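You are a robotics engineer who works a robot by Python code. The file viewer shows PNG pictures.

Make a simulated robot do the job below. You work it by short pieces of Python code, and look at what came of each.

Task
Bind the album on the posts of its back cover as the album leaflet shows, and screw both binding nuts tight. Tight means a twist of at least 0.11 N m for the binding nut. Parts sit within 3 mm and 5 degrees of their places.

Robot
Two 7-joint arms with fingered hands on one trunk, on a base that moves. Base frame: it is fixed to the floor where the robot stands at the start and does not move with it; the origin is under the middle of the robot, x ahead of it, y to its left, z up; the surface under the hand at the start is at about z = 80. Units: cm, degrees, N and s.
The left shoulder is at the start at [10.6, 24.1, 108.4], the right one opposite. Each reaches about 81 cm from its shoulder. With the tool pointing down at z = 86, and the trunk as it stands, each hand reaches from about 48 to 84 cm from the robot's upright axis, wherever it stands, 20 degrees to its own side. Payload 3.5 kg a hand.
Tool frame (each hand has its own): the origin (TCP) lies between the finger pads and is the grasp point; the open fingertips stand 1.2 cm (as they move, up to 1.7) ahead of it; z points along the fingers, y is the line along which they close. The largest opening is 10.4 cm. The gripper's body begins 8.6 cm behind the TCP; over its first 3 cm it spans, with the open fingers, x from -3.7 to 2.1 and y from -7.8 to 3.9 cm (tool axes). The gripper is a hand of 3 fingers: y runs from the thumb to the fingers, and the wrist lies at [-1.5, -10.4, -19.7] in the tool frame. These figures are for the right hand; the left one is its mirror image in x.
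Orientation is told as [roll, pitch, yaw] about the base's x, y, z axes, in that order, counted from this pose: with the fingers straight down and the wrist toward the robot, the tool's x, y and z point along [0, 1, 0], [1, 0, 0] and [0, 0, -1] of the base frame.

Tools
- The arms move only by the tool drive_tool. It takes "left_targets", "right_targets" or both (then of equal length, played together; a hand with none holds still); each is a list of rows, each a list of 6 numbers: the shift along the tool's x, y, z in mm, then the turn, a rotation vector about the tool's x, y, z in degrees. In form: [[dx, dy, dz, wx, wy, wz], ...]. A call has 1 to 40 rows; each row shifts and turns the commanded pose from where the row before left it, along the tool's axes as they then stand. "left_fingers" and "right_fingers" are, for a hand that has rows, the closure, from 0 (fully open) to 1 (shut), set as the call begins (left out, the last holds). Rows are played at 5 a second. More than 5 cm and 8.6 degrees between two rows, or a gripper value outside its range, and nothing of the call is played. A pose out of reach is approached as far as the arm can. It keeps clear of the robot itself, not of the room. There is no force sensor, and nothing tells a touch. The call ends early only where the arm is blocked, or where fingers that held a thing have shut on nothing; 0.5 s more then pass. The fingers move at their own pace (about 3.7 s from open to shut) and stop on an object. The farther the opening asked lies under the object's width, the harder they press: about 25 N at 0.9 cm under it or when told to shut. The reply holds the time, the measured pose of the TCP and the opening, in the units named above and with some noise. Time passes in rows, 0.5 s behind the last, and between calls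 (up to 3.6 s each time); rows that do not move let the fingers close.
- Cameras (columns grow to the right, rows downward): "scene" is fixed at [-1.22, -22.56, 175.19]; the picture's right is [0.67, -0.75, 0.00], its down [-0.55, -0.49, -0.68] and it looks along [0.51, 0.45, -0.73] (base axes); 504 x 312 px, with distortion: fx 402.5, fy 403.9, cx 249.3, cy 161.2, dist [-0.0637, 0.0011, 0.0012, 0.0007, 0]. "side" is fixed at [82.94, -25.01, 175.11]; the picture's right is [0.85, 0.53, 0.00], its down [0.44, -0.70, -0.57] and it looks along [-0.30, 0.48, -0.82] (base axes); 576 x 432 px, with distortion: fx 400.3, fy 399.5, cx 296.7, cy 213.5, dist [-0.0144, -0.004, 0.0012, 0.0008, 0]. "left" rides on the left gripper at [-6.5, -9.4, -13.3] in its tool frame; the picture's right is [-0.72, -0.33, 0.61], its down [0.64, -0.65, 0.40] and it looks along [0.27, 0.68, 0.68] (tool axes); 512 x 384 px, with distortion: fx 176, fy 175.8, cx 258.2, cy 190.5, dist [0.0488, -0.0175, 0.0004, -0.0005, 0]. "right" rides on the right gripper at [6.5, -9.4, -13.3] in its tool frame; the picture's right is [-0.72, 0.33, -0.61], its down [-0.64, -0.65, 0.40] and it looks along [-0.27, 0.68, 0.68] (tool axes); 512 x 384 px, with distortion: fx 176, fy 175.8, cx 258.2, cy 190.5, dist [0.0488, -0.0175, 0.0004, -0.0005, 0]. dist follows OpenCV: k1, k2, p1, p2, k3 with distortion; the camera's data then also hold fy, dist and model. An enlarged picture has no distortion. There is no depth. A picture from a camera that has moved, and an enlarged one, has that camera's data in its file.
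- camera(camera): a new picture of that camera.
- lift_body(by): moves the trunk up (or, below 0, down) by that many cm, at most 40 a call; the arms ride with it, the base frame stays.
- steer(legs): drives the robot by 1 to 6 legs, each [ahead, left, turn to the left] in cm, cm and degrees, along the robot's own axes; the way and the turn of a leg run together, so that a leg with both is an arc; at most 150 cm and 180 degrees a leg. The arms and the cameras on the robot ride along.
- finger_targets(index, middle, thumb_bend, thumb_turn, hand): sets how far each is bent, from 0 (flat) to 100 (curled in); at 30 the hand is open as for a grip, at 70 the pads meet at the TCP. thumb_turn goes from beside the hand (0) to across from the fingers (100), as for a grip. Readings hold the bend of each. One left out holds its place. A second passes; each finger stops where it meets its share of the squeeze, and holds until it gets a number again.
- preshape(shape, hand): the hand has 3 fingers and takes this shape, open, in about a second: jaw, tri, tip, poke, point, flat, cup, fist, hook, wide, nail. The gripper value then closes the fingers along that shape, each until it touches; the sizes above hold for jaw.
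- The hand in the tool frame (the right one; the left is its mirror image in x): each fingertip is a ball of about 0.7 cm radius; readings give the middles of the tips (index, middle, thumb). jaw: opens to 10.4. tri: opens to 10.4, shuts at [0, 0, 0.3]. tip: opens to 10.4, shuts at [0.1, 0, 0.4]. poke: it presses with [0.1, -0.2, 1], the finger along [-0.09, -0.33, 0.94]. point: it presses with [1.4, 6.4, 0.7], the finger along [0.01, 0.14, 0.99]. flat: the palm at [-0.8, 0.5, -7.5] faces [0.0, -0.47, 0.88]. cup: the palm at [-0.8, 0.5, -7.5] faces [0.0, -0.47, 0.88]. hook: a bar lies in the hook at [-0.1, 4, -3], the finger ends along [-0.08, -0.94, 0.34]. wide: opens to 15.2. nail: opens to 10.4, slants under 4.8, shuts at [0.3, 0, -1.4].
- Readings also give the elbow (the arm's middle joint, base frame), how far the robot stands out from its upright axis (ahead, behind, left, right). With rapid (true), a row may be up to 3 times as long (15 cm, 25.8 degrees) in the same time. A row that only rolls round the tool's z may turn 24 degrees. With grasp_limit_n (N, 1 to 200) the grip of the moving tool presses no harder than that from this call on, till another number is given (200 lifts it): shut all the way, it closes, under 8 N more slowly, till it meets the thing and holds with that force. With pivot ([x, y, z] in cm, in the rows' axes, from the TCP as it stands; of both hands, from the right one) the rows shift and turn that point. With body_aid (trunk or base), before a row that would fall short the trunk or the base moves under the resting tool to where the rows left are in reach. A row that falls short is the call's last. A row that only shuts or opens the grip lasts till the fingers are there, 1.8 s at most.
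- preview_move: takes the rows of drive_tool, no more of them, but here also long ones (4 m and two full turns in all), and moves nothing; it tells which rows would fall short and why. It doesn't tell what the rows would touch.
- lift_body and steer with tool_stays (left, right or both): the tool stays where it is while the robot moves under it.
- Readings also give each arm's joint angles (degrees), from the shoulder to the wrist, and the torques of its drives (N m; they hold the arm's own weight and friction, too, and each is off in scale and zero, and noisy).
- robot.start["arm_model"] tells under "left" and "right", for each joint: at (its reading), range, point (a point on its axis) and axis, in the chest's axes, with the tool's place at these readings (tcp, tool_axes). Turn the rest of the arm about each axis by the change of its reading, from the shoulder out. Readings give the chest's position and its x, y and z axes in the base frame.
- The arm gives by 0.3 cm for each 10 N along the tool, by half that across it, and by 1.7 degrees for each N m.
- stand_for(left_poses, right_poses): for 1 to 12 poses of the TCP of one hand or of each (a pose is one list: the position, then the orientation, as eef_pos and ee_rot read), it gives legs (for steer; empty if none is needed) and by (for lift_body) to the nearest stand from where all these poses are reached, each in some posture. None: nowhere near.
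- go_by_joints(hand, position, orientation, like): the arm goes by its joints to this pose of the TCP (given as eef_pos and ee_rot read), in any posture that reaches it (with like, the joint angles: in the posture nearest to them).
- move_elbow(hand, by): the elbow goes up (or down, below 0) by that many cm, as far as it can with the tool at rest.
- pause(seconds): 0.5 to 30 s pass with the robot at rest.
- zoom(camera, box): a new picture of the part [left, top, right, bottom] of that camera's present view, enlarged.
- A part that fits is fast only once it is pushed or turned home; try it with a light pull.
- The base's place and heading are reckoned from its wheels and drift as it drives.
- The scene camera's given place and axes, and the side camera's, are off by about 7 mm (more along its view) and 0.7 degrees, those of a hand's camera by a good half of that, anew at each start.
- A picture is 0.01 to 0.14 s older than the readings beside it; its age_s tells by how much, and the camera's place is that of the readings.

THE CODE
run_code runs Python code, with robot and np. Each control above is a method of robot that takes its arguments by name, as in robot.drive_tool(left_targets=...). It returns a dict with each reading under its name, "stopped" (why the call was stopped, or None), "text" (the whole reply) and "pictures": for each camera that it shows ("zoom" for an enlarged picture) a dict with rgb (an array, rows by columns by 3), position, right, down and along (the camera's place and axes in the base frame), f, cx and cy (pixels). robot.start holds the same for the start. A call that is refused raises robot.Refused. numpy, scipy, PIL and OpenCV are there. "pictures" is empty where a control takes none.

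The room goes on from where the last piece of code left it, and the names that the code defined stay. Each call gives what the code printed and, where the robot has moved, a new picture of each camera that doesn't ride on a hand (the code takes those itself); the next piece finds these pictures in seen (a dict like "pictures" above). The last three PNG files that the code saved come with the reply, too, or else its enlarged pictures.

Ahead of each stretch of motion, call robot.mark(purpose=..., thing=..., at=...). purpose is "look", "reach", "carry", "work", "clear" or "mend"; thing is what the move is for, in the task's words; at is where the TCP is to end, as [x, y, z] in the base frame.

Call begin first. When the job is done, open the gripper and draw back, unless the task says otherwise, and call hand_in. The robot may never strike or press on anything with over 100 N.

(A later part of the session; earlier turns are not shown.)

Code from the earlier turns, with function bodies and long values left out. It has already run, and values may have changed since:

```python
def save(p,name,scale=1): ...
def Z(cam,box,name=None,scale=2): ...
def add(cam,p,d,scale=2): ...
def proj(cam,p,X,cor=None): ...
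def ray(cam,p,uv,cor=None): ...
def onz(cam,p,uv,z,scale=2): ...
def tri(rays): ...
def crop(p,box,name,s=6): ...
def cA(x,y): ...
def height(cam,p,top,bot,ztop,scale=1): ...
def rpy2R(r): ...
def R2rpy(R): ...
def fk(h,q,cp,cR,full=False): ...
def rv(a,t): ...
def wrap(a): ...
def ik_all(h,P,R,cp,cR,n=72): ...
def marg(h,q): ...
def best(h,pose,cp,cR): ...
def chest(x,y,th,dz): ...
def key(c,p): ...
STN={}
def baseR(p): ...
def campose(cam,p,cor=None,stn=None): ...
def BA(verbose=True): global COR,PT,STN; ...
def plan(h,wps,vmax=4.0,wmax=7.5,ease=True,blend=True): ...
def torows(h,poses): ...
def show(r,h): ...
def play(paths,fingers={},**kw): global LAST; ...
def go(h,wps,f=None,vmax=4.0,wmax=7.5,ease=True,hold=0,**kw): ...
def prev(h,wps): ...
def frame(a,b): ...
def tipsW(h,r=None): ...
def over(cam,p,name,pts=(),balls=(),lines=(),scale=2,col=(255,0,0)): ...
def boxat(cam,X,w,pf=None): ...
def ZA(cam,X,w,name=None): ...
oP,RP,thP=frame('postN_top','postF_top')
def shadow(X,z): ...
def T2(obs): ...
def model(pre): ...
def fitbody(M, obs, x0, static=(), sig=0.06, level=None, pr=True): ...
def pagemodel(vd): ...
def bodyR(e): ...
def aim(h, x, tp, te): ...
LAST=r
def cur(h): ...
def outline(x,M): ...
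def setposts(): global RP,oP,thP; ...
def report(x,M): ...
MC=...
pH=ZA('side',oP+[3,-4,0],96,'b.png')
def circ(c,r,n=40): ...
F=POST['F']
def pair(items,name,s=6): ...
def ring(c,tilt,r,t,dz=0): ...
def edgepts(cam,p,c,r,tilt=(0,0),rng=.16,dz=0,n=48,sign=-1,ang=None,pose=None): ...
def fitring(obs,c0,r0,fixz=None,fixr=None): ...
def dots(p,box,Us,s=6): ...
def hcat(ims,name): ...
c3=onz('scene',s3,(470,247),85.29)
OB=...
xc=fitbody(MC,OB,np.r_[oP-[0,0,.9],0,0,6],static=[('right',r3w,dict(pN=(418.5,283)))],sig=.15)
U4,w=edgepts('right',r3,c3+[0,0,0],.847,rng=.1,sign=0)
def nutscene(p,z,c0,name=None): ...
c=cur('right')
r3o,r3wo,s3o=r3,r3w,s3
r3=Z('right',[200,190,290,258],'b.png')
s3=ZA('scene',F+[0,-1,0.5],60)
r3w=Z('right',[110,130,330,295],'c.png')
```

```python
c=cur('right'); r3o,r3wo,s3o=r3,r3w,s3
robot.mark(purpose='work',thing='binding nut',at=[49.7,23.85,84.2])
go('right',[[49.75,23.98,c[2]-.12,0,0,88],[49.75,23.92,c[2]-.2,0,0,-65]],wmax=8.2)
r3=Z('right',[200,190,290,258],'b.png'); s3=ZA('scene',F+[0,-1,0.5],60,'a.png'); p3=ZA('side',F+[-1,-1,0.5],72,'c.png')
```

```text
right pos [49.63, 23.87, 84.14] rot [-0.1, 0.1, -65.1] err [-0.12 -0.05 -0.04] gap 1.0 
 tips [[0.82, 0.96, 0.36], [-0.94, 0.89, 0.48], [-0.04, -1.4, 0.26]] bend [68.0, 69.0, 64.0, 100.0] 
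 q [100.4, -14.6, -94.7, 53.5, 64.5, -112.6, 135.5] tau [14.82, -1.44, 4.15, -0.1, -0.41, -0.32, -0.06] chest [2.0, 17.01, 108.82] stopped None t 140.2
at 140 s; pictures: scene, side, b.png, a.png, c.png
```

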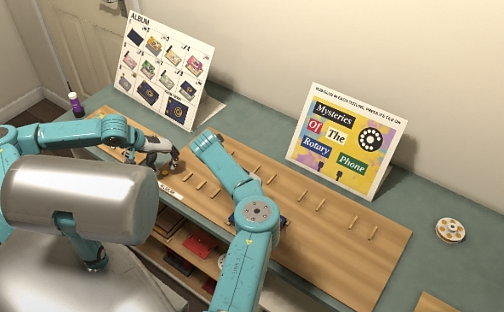

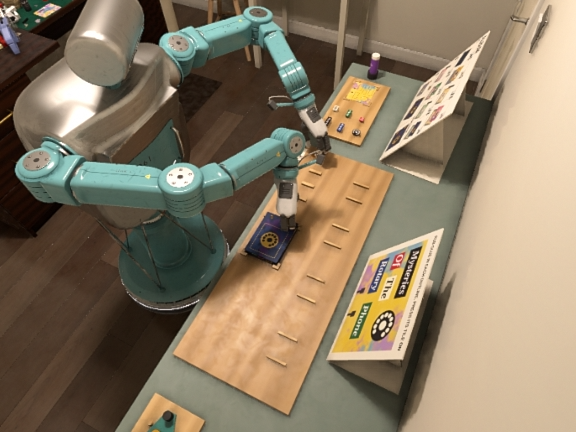

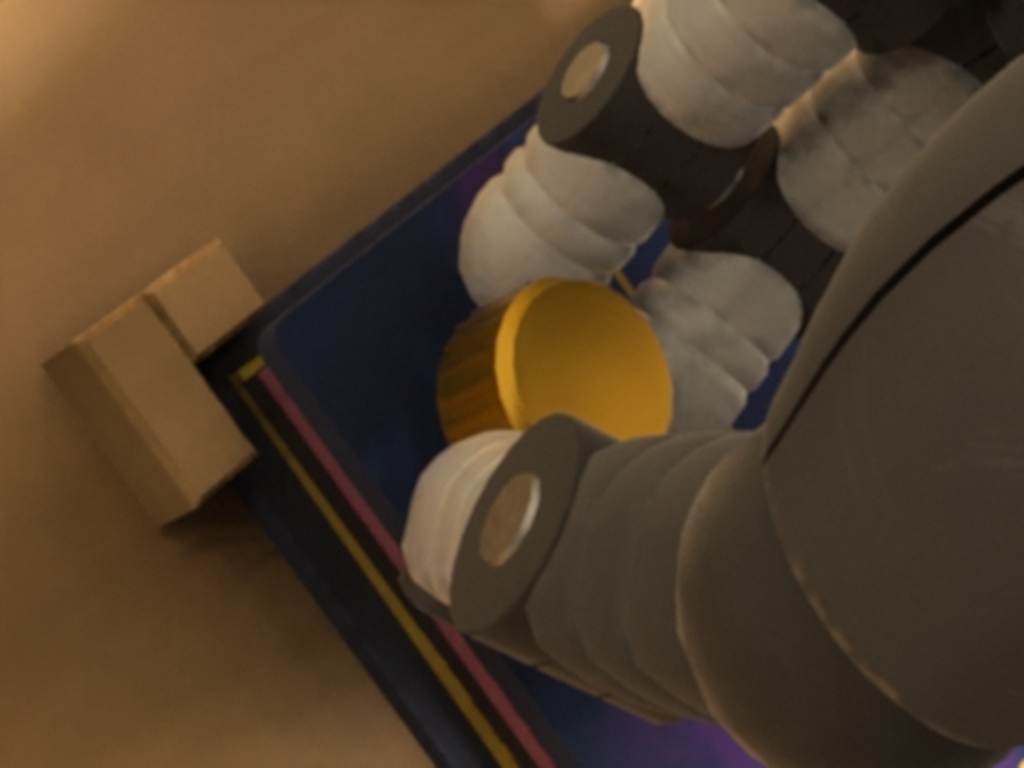

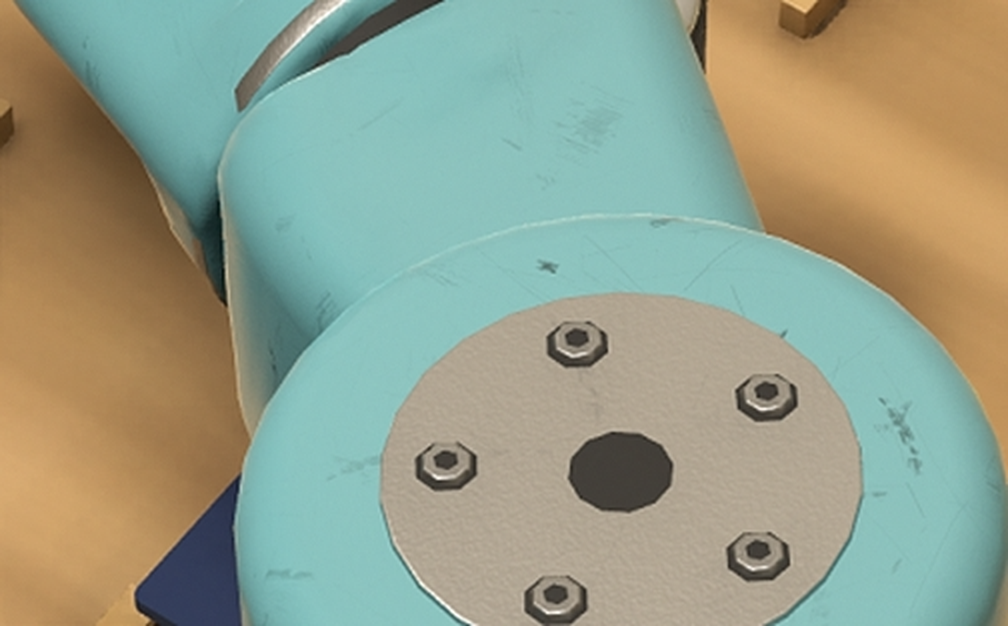

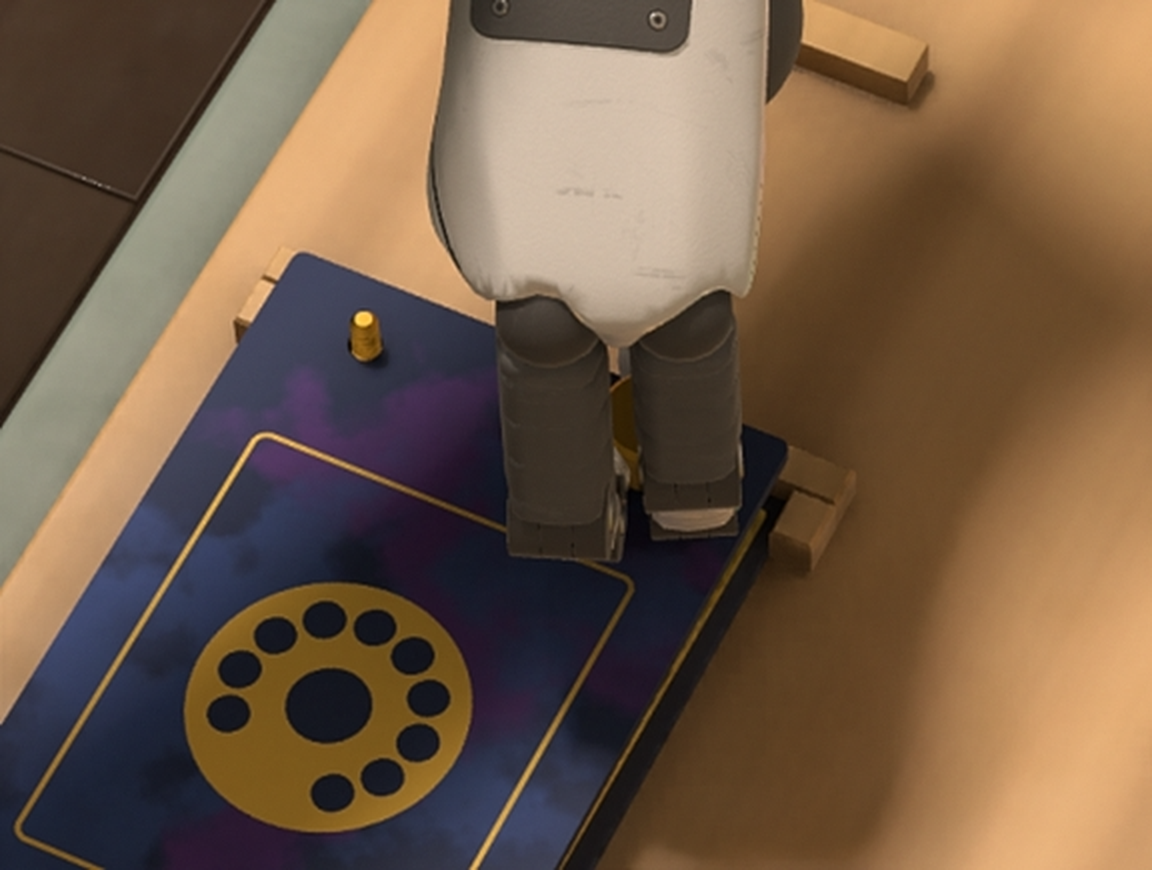

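```python
def back(h,y1,xyz,f=0.72,up=.3,step=19):
    c=cur(h); c[3:5]=0; y0=c[5]; P=[cur(h)]
    a=c.copy(); a[2]+=up; a[5]=y0+8; P.append(a.copy())
    n=int(np.ceil((y1-y0-19)/step))
    for i in range(1,n+1): a[5]=y0+8+(y1-y0-19)*i/n; P.append(a.copy())
    P.append(np.r_[(a[:3]+2*np.array(xyz))/3,0,0,y1-3]); P.append(np.r_[xyz,0,0,y1])
    return play({h:P},{h:f})
back('right',105,[49.75,23.92,84.16])
r3=Z('right',[200,190,290,258],'b.png'); s3=ZA('scene',F+[0,-1,0.5],60,'c.png')
xn=nutscene(s3,84.2,F,'a.png')
```

```text
right pos [49.5, 23.87, 84.21] rot [0.2, -0.4, 104.9] err [-0.25 -0.05  0.05] gap 2.82 
 tips [[0.9, 2.21, 0.39], [-0.77, 2.24, 0.4], [-0.05, -2.17, 0.28]] bend [58.0, 58.0, 59.0, 100.0] 
 q [95.2, 13.9, -84.2, 65.9, 110.2, -65.6, -53.6] tau [16.55, -1.26, 5.76, 0.82, 0.43, 0.34, -0.15] chest [1.93, 17.06, 109.06] stopped None t 144.0
nut [49.825 23.905 84.2   -0.054 -1.31   0.851] 0.5281010882390746 uv [467.305 274.659]
at 144 s; pictures: scene, side, b.png, c.png, a.png
```

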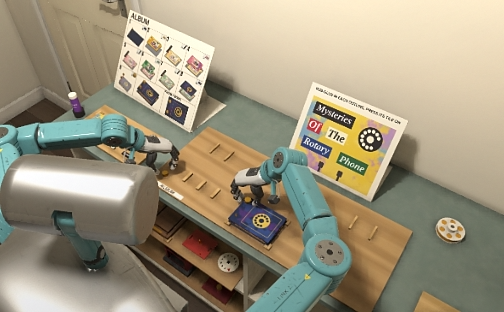

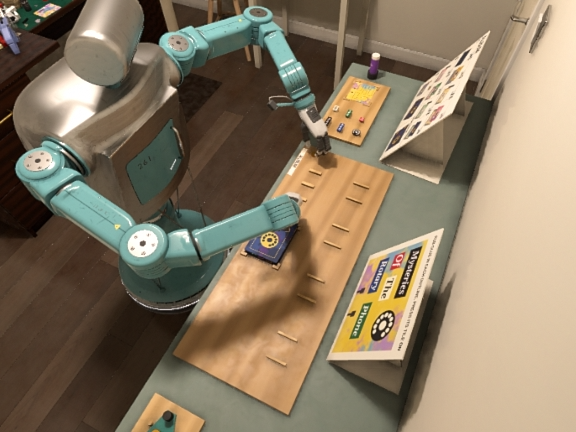

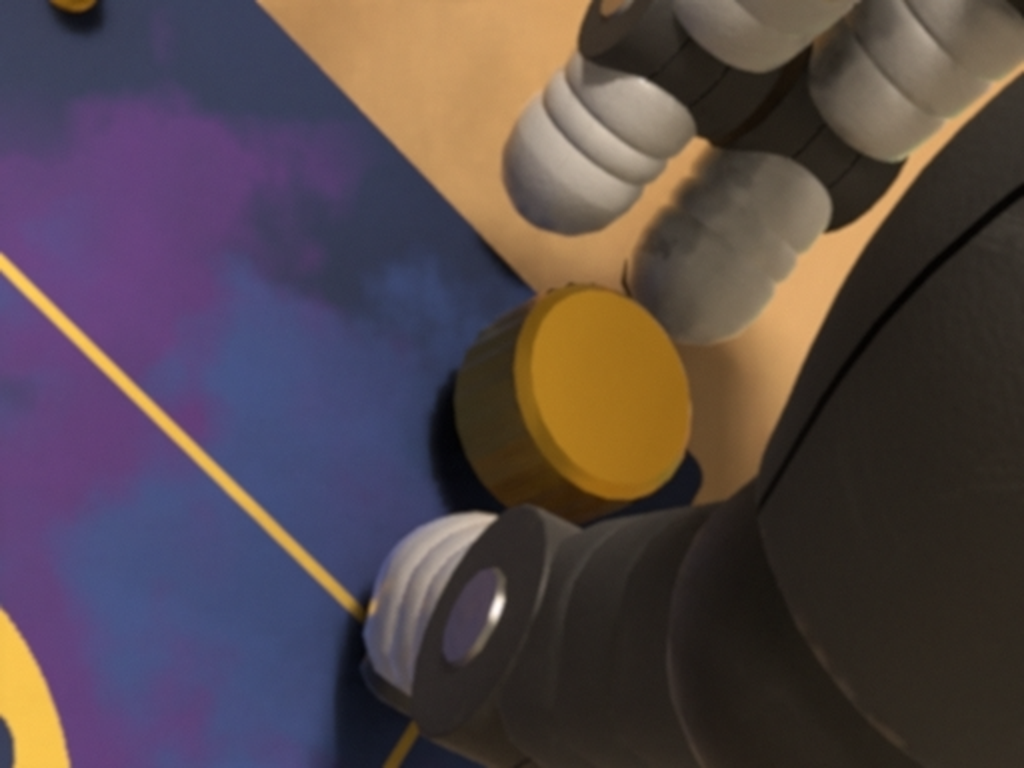

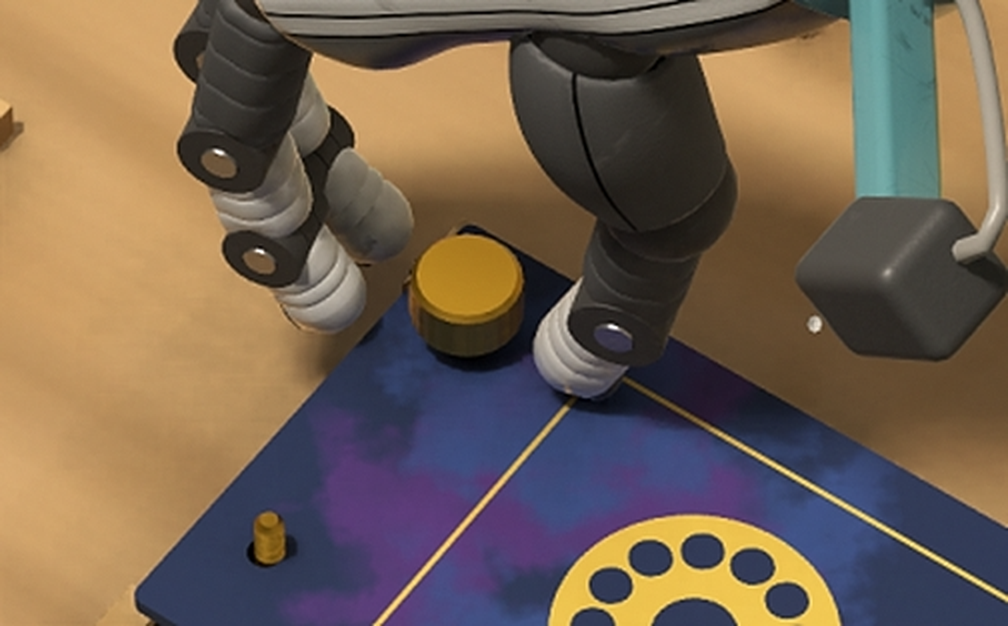

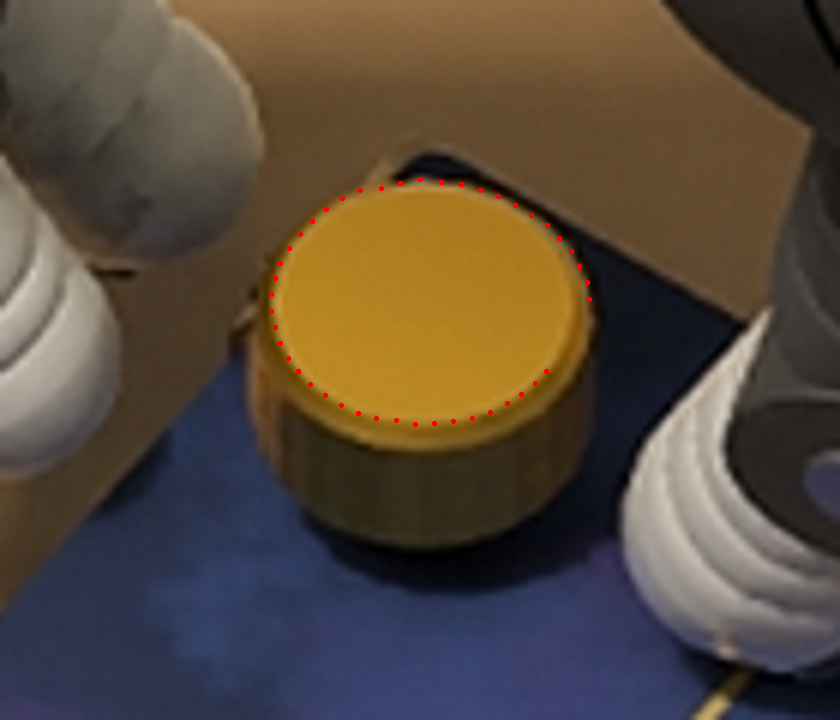

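```python
r3w=Z('right',[110,130,330,295],'a.png'); p3=ZA('side',F+[-1,-1,0.5],72,'b.png')
SS=[s3]
```

```text
at 144 s; pictures: a.png, b.png
```

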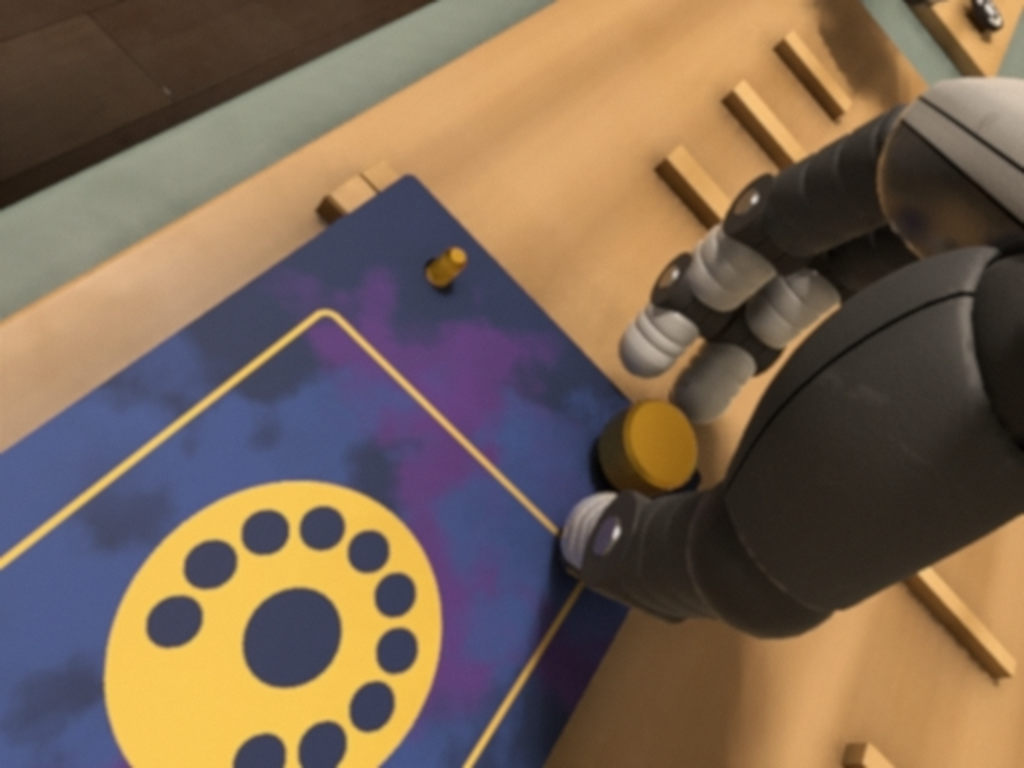

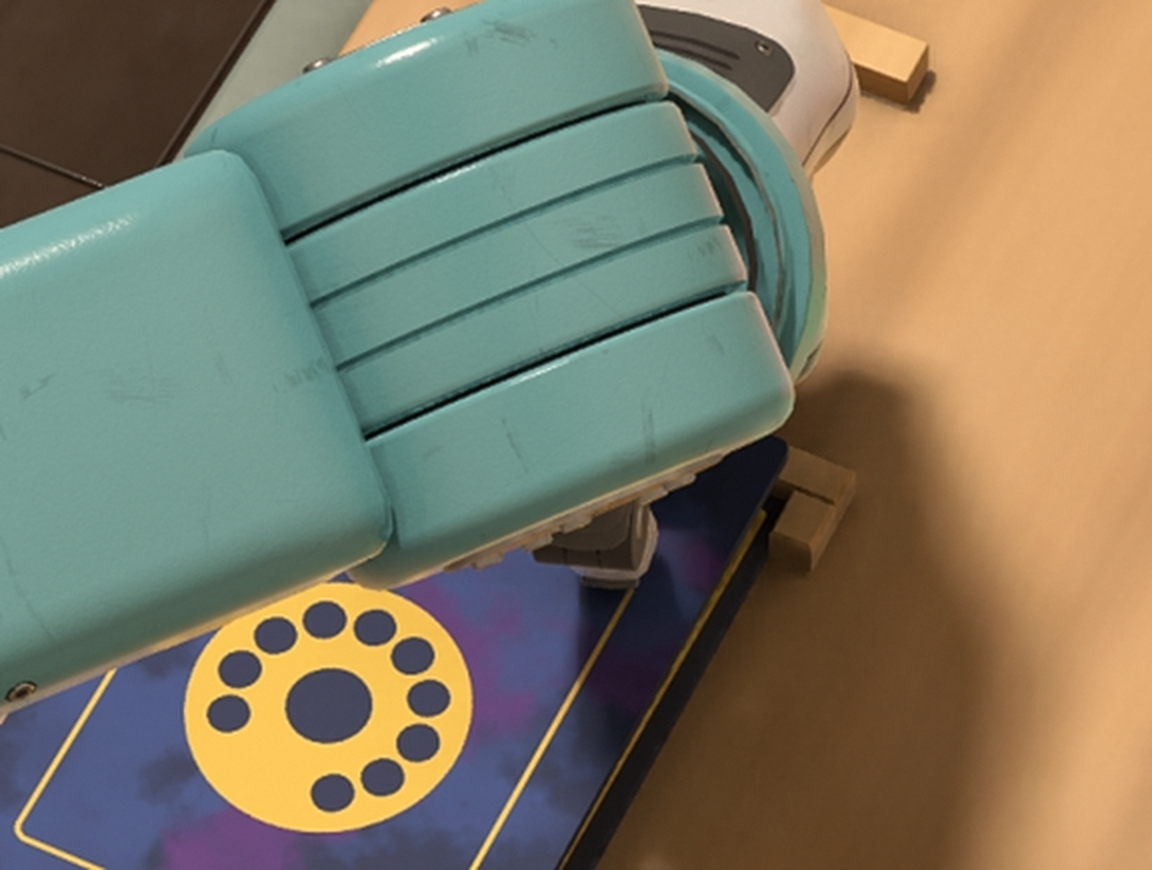

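```python
OB=[('side',p3,dict(fNL=(263,436),fFL=(630,585),fNR=(20,832),d1=(228,713),d10=(333,793),dial=(329,705.5))),
('right',r3w,dict(fNL=(325,313),d1=(174.5,621.5),dial=(292.5,638)))]
PT['pN']=T2([('side',p3,(364.5,319)),('scene',s3,(268.5,517.5))])[0]; print(PT['pN'])
xc=fitbody(MC,OB,np.r_[oP-[0,0,.9],0,0,6],static=[('right',r3w,dict(pN=(458,255.5)))],sig=.15,level=.3)
STN[key('right',r3w)]=xc[6:]
print(T2([('scene',s3,(467.3,275)),('right',r3,(610,388))]))
```

```text
[44.17  23.184 83.725]
body [46.835 23.558 82.755 -0.302  0.037  6.963] sd [0.02  0.024 0.048 0.173 0.206 0.094] 
stn [-0.218  0.025  0.062  0.006  0.019 -0.037] res [-1.4 -0.1  2.8  0.1 -0.4  0.8  0.7  0.2 -0.9 -1.  -0.1  0.5  0.6 -0.3 -0.9  0.2  0.1 -0.6  0.4  0.8 -1.5  0.2  0.4  0.1  0.3 -0.5 -1.   0.1]
(array([49.725, 23.813, 84.351]), [0.011, 0.011])
at 144 s; pictures: none, as the robot has not moved
```

```python
play({'right':[[49.88,23.92,84.2,0,0,105]]*2},{'right':1.0})
rA=Z('right',[200,190,290,258])
go('right',[[49.85,23.9,84.15,0,0,90],[49.82,23.9,84.1,0,0,-65]],wmax=8.4)
rB=Z('right',[200,190,290,258])
pair([(rA,[180,0,420,330]),(rB,[180,0,420,330])],'a.png',3)
```

```text
right pos [49.81, 23.92, 84.23] rot [0.1, -0.4, 104.8] err [-0.07  0.    0.03] gap 0.81 
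 tips [[0.89, 1.28, 0.53], [-0.76, 1.06, 0.46], [-0.02, -1.6, 0.43]] bend [64.0, 66.0, 65.0, 100.0] 
 q [95.3, 13.6, -84.1, 65.2, 110.2, -65.7, -53.8] tau [16.41, -0.45, 5.3, 0.98, 0.22, 0.13, -0.08] chest [1.91, 17.07, 109.07] stopped None t 144.9
right pos [49.72, 23.83, 84.12] rot [0.0, 0.2, -64.9] err [-0.1  -0.07  0.02] gap 0.9 
 tips [[0.94, 1.14, 0.45], [-0.86, 0.97, 0.39], [0.01, -1.43, 0.27]] bend [66.0, 68.0, 65.0, 100.0] 
 q [98.7, -14.5, -92.2, 53.4, 61.3, -113.6, 134.6] tau [15.88, -1.21, 4.11, 0.07, -0.83, -0.15, -0.01] chest [1.9, 17.06, 109.1] stopped None t 149.7
at 150 s; pictures: scene, side, a.png
```

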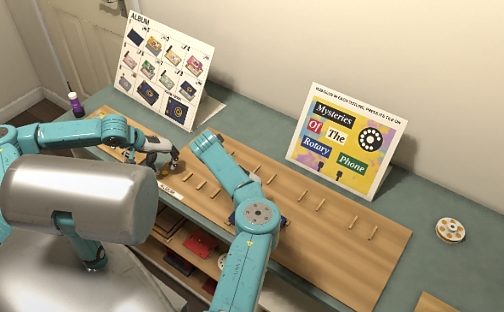

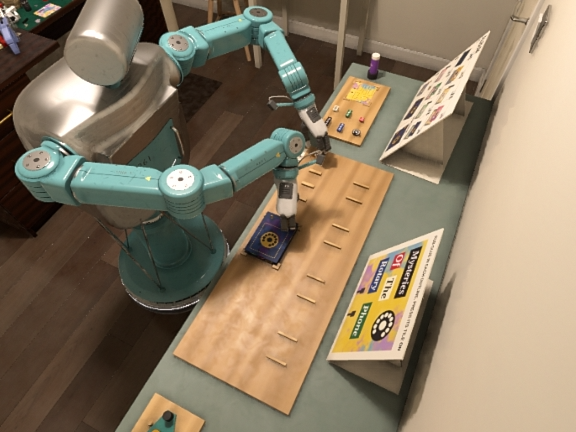

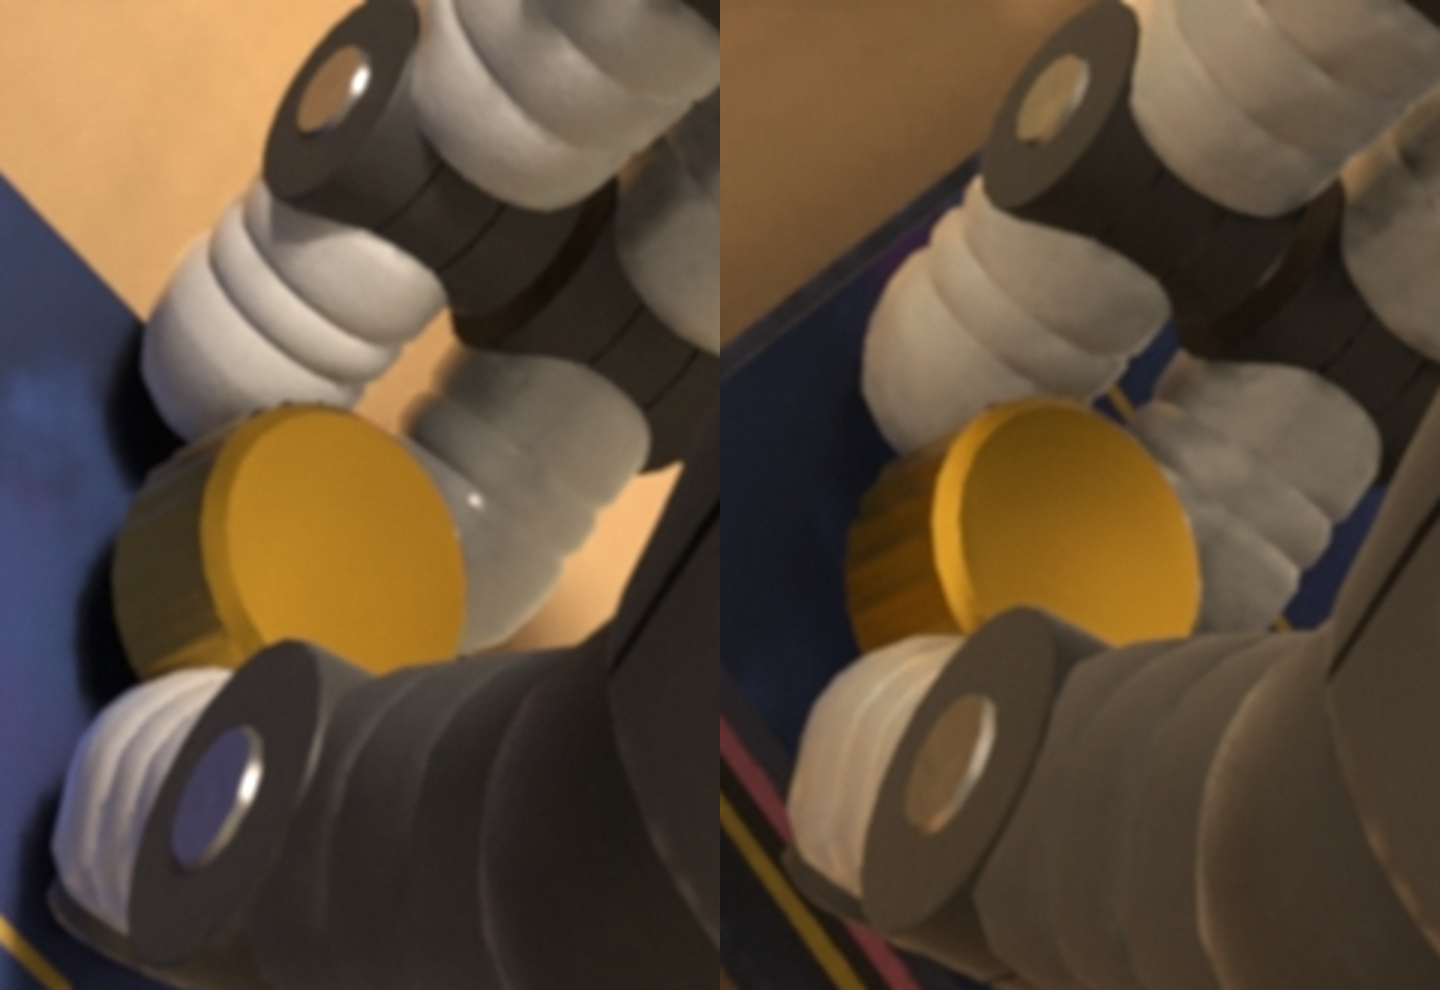

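```python
back('right',105,[49.9,23.92,84.17])
r3=Z('right',[200,190,290,258],'b.png'); s3=ZA('scene',F+[0,-1,0.5],60,'c.png'); SS.append(s3)
import cv2
def shift(pa,pb,uv2,h=14):
    # sub-pixel shift (2x px) of a patch from picture a to b
    g=lambda p:cv2.resize((p['rgb'].astype(np.float32)@np.float32([.4,.6,-.5])),None,fx=4,fy=4,interpolation=cv2.INTER_CUBIC)
    A,B=g(pa),g(pb); u,v=(np.array(uv2)*2).astype(int); H=h*4; m=40
    R_=cv2.matchTemplate(B[v-H-m:v+H+m,u-H-m:u+H+m],A[v-H:v+H,u-H:u+H],cv2.TM_CCOEFF_NORMED); k=np.unravel_index(R_.argmax(),R_.shape)
    def sp(a,b,c): return .5*(a-c)/(a-2*b+c)
    return np.array([k[1]-m+sp(*R_[k[0],k[1]-1:k[1]+2]),k[0]-m+sp(*R_[k[0]-1:k[0]+2,k[1]])])/2,float(R_.max())
def gain(pa,pb):
    a=shift(pa,pb,(467,278),30); b=shift(pa,pb,(268,528),11); print('nut',a,'postN',b,'dz',-(a[0][1]-b[0][1])/35.8)
gain(SS[0],SS[1])
```

```text
right pos [49.72, 23.94, 84.22] rot [0.3, -0.3, 105.0] err [-0.18  0.02  0.05] gap 2.75 
 tips [[0.87, 2.09, 0.47], [-0.83, 2.21, 0.46], [0.01, -2.27, 0.37]] bend [59.0, 59.0, 59.0, 100.0] 
 q [96.1, 13.5, -85.3, 64.8, 111.7, -65.5, -54.5] tau [16.43, -1.11, 5.61, 1.02, 0.37, 0.42, -0.07] chest [1.94, 17.06, 109.01] stopped None t 153.4
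nut (array([0.311, 1.246]), 0.9947514533996582) postN (array([ 0.067, -0.12 ]), 0.999285876750946) dz -0.0381810981884349
at 153 s; pictures: scene, side, b.png, c.png
```

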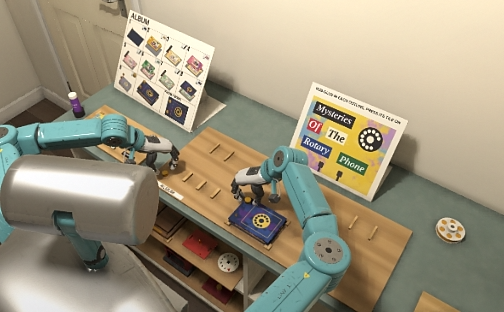

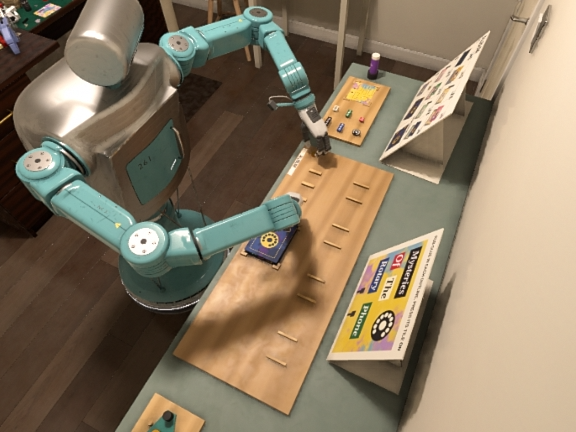

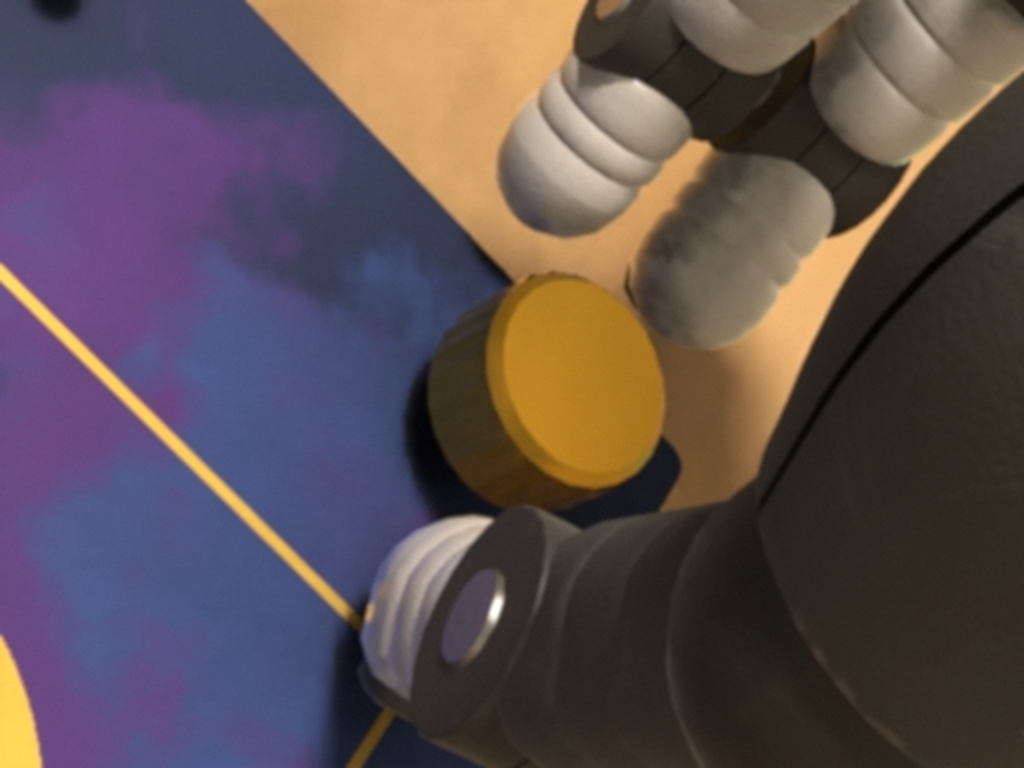

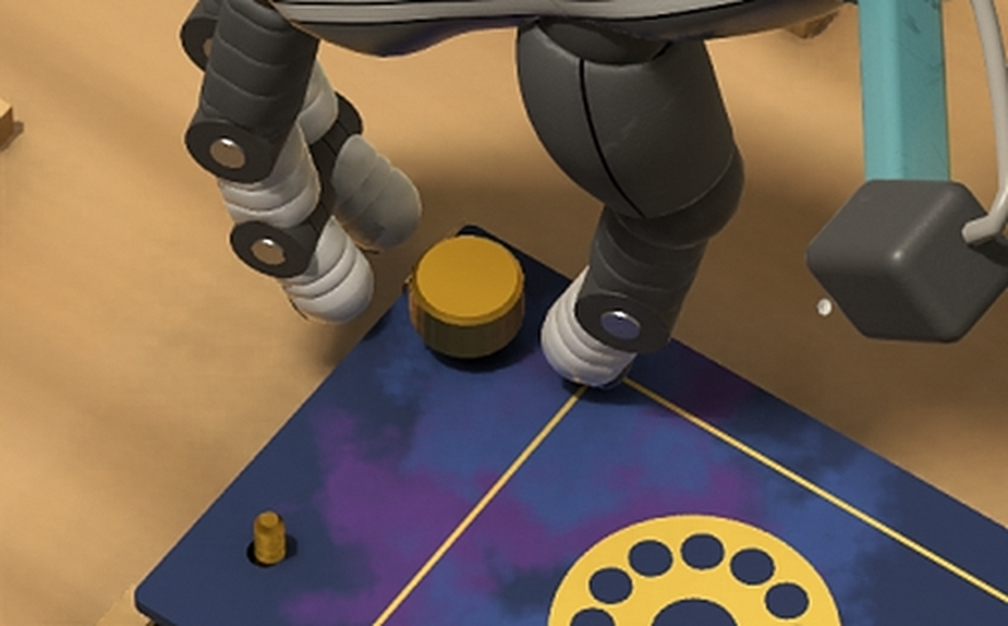

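```python
def stroke(h,y1,step=12,N=None):
    c=cur(h); y0=c[5]; n=int(np.ceil((y0-y1)/step+1.2)); v=np.ones(n); v[0]=.45; v[-1]=.35; s=np.cumsum(v)/v.sum()
    P=[c]+[np.r_[c[:5],y0+(y1-y0)*t] for t in s]
    return play({h:P},{h:1.0},**({} if N is None else dict(grasp_limit_n=N)))
c=cur('right'); prev('right',[np.r_[c[:5],-75]]); prev('right',[np.r_[c[:5],122]])
stroke('right',-75,N=18)
rC=Z('right',[200,190,290,258]); p3=ZA('side',F+[-1,-1,0.5],72,'b.png')
pair([(rB,[180,0,420,330]),(rC,[180,0,420,330])],'a.png',3)
```

```text
every row is in reach
right fingertips at the last pose, as now bent (base frame): [[51.3, 22.1, 83.9], [49.5, 21.5, 83.9], [49.3, 26.1, 84.0]]
every row is in reach
right fingertips at the last pose, as now bent (base frame): [[48.0, 25.2, 83.9], [49.4, 26.2, 83.9], [51.1, 22.0, 84.0]]
right pos [49.81, 23.96, 84.35] rot [0.4, -0.2, -75.0] err [-0.09  0.04  0.18] gap 0.78 
 tips [[0.68, 1.17, 0.49], [-1.01, 0.65, 0.16], [0.03, -1.29, 0.35]] bend [65.0, 71.0, 65.0, 100.0] 
 q [100.3, -19.7, -95.3, 41.5, 67.0, -113.7, 138.8] tau [15.12, -0.35, 2.64, -0.26, -1.02, 0.01, 0.06] chest [1.89, 17.06, 109.06] stopped None t 158.6
at 159 s; pictures: scene, side, b.png, a.png
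```

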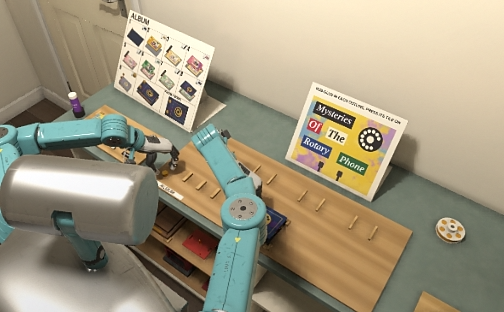

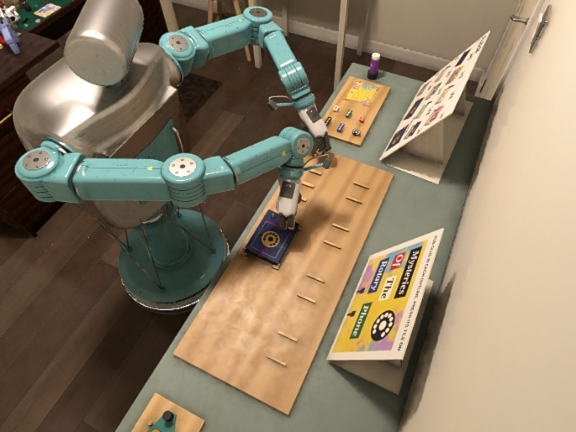

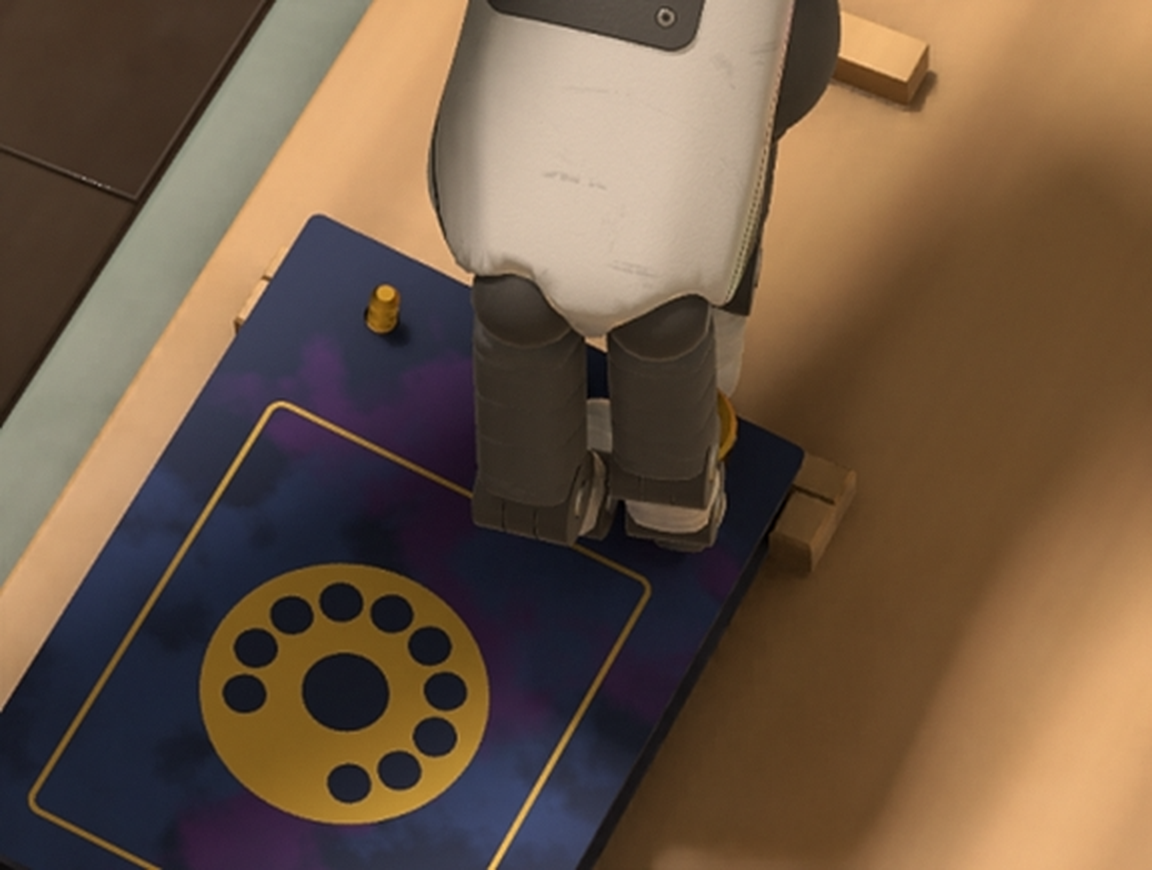

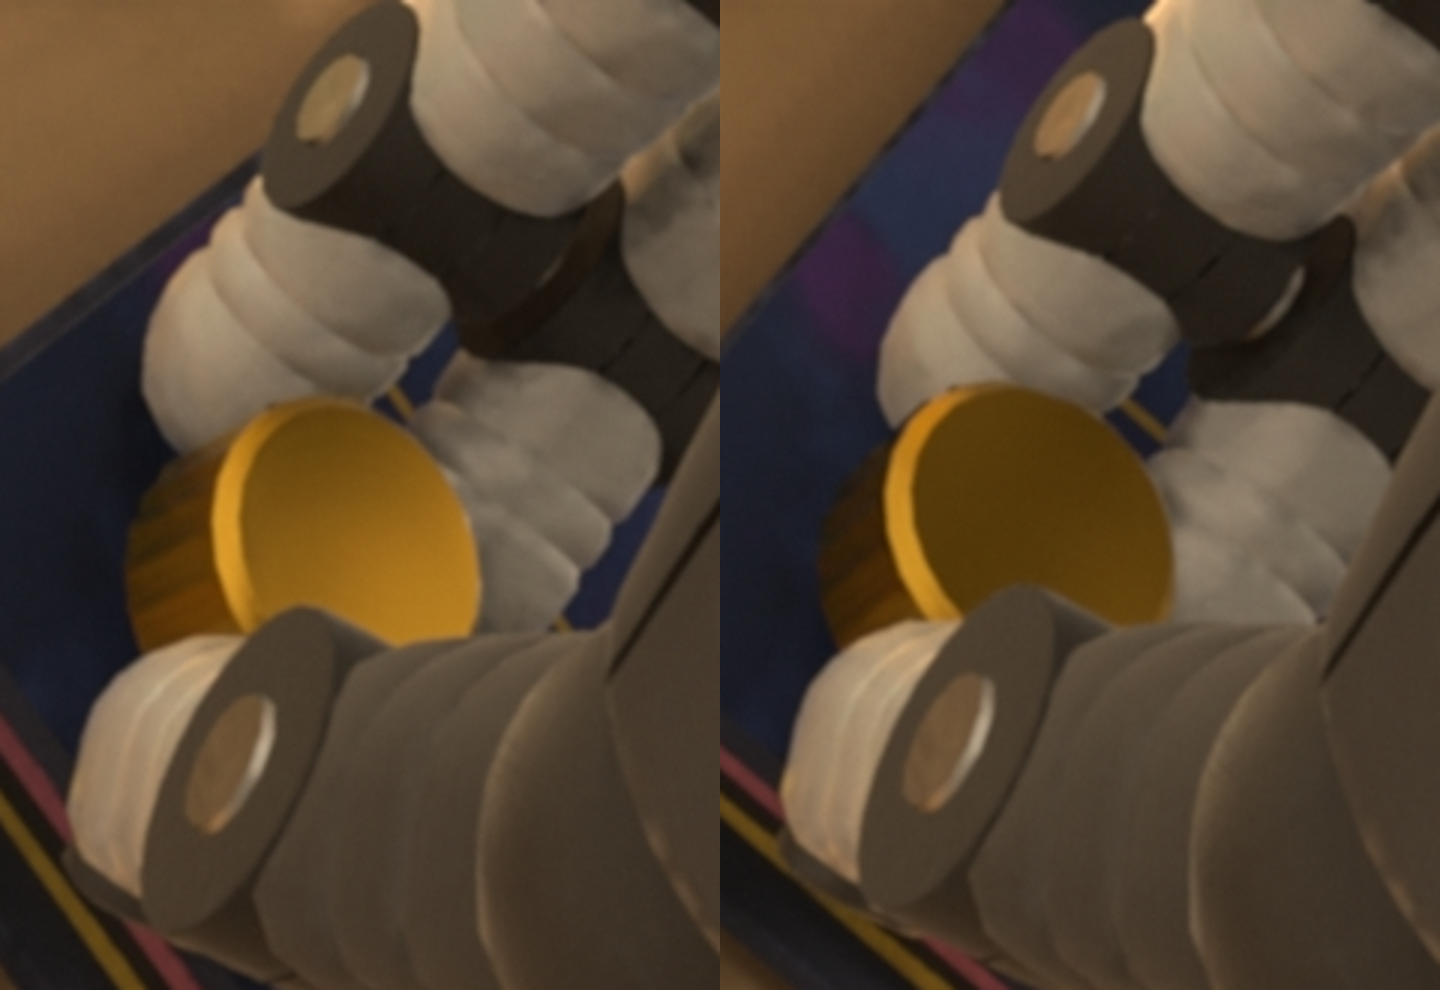

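```python
pH=ZA('side',oP+[0,-5.5,-1],96,'a.png'); sF=ZA('scene',oP+[0,-7,-1],70,'b.png'); rH=Z('right',[150,130,330,265],'c.png')
print(LAST['right_joint torques'], LAST['right_elbow'])
```

```text
[15.12, -0.35, 2.64, -0.26, -1.02, 0.01, 0.06] [32.52, 9.31, 106.73]
at 159 s; pictures: a.png, b.png, c.png
```

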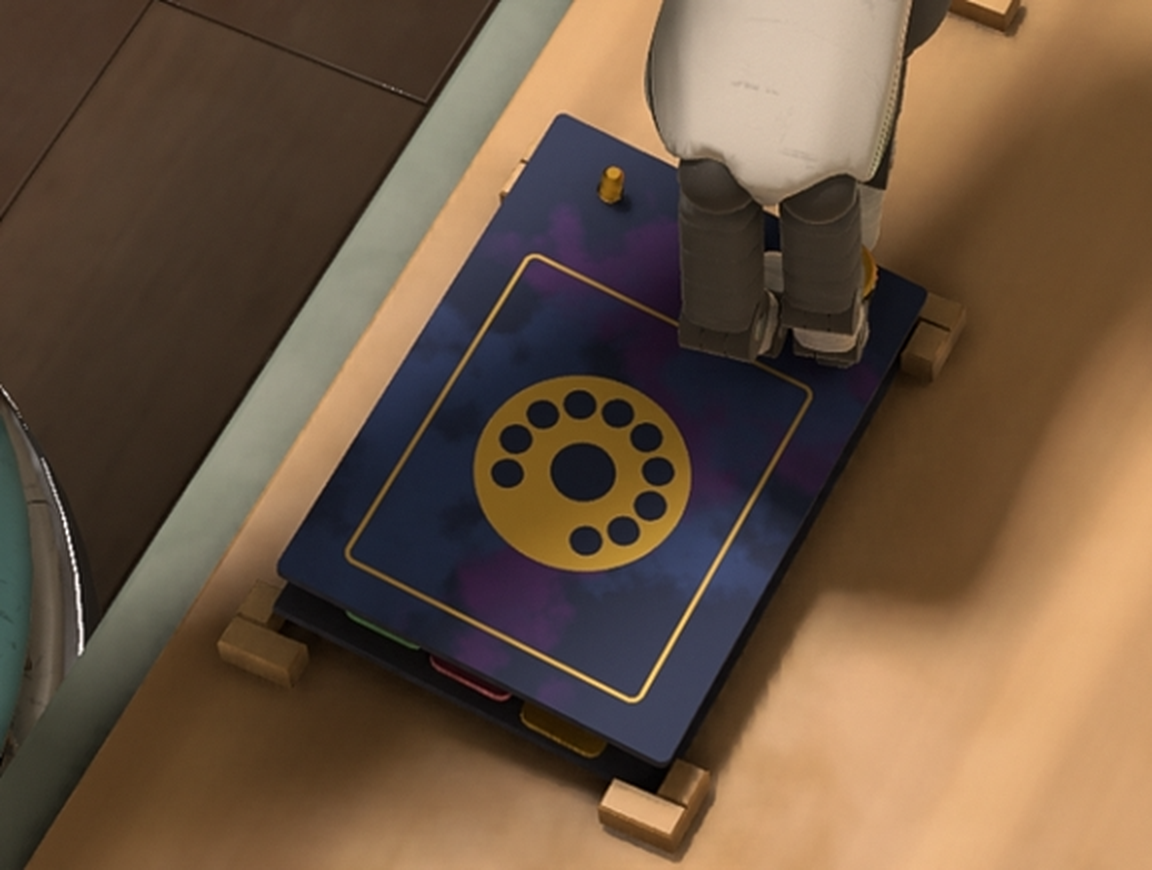

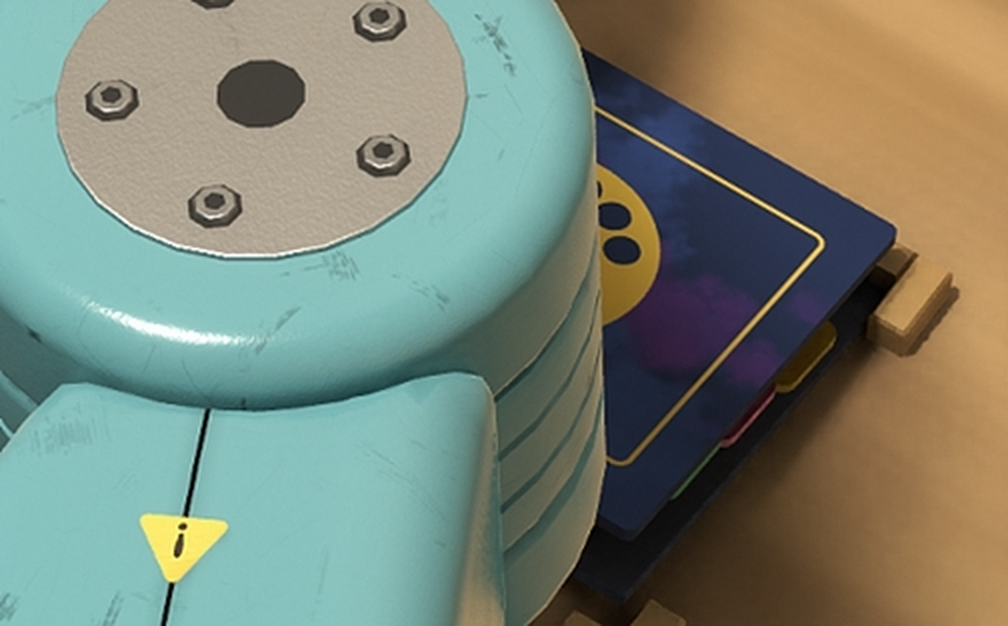

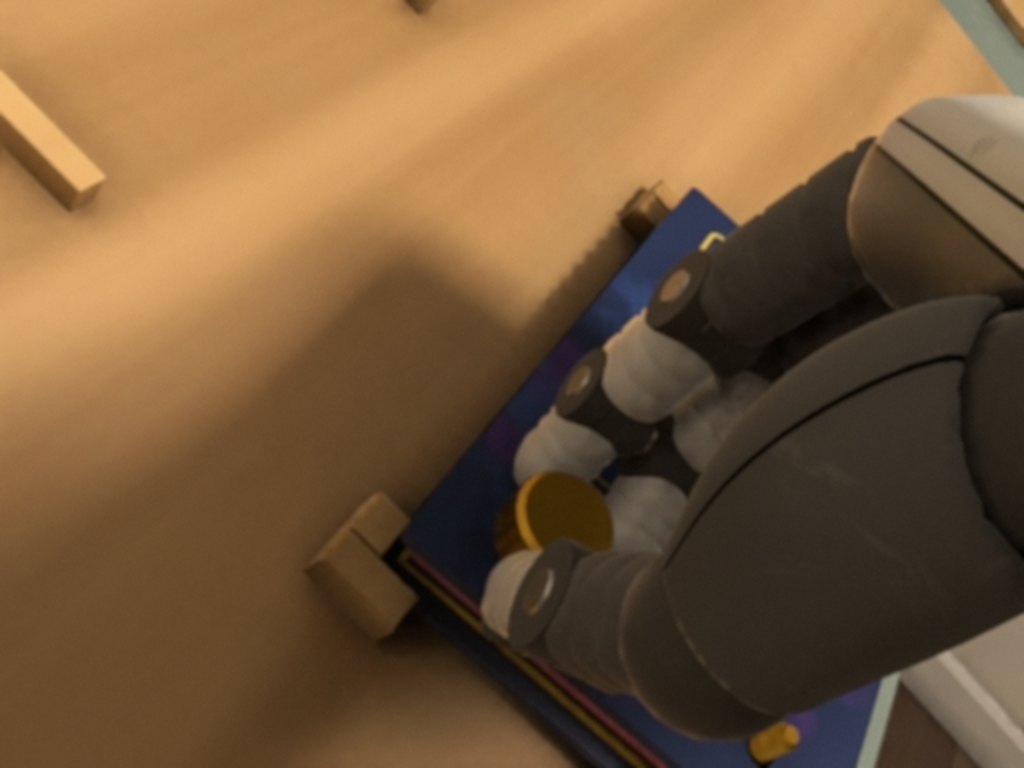

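```python
OB=[('side',pH,dict(fNL=(531,257),fFL=(810,391),fNR=(348,555),fFR=(636,700),d1=(507.5,473),d10=(586,540.5),dial=(583.5,471.5))),('scene',sF,dict(fFR=(822,243),fNR=(618,464)))]
xt=fitbody(MC,OB,np.r_[oP-[0,0,.9],0,0,6]); print(xc[:6])
Rb=bodyR(xt[3:6]); R0=bodyR(xc[3:6])
for nm,q in dict(NL=(-4.7,1.2,-2.1),FL=(4.7,1.2,-2.1),NR=(-4.7,-12.2,-2.1),FR=(4.7,-12.2,-2.1),nut=(2.8,0,1)).items():
    print(nm,xt[:3]+Rb@q-(xc[:3]+R0@q))
```

```text
body [47.176 23.626 83.423 -0.171  8.453  6.822] sd [0.017 0.009 0.038 0.209 0.219 0.093] 
stn [0. 0. 0. 0. 0. 0.] res [ 1.6 -1.1  0.9  1.9  0.8  1.2 -1.  -0.8 -0.5 -0.7 -0.8 -1.3 -0.8  0.3 -2.3 -0.8  2.5  1.   0.   0.   0.   0.   0.   0. ]
[46.835 23.558 82.755 -0.302  0.037  6.963]
NL [0.087 0.054 1.381]
FL [-0.011  0.019  0.005]
NR [0.06  0.051 1.35 ]
FR [-0.038  0.016 -0.026]
nut [0.457 0.073 0.247]
at 159 s; pictures: none, as the robot has not moved
```

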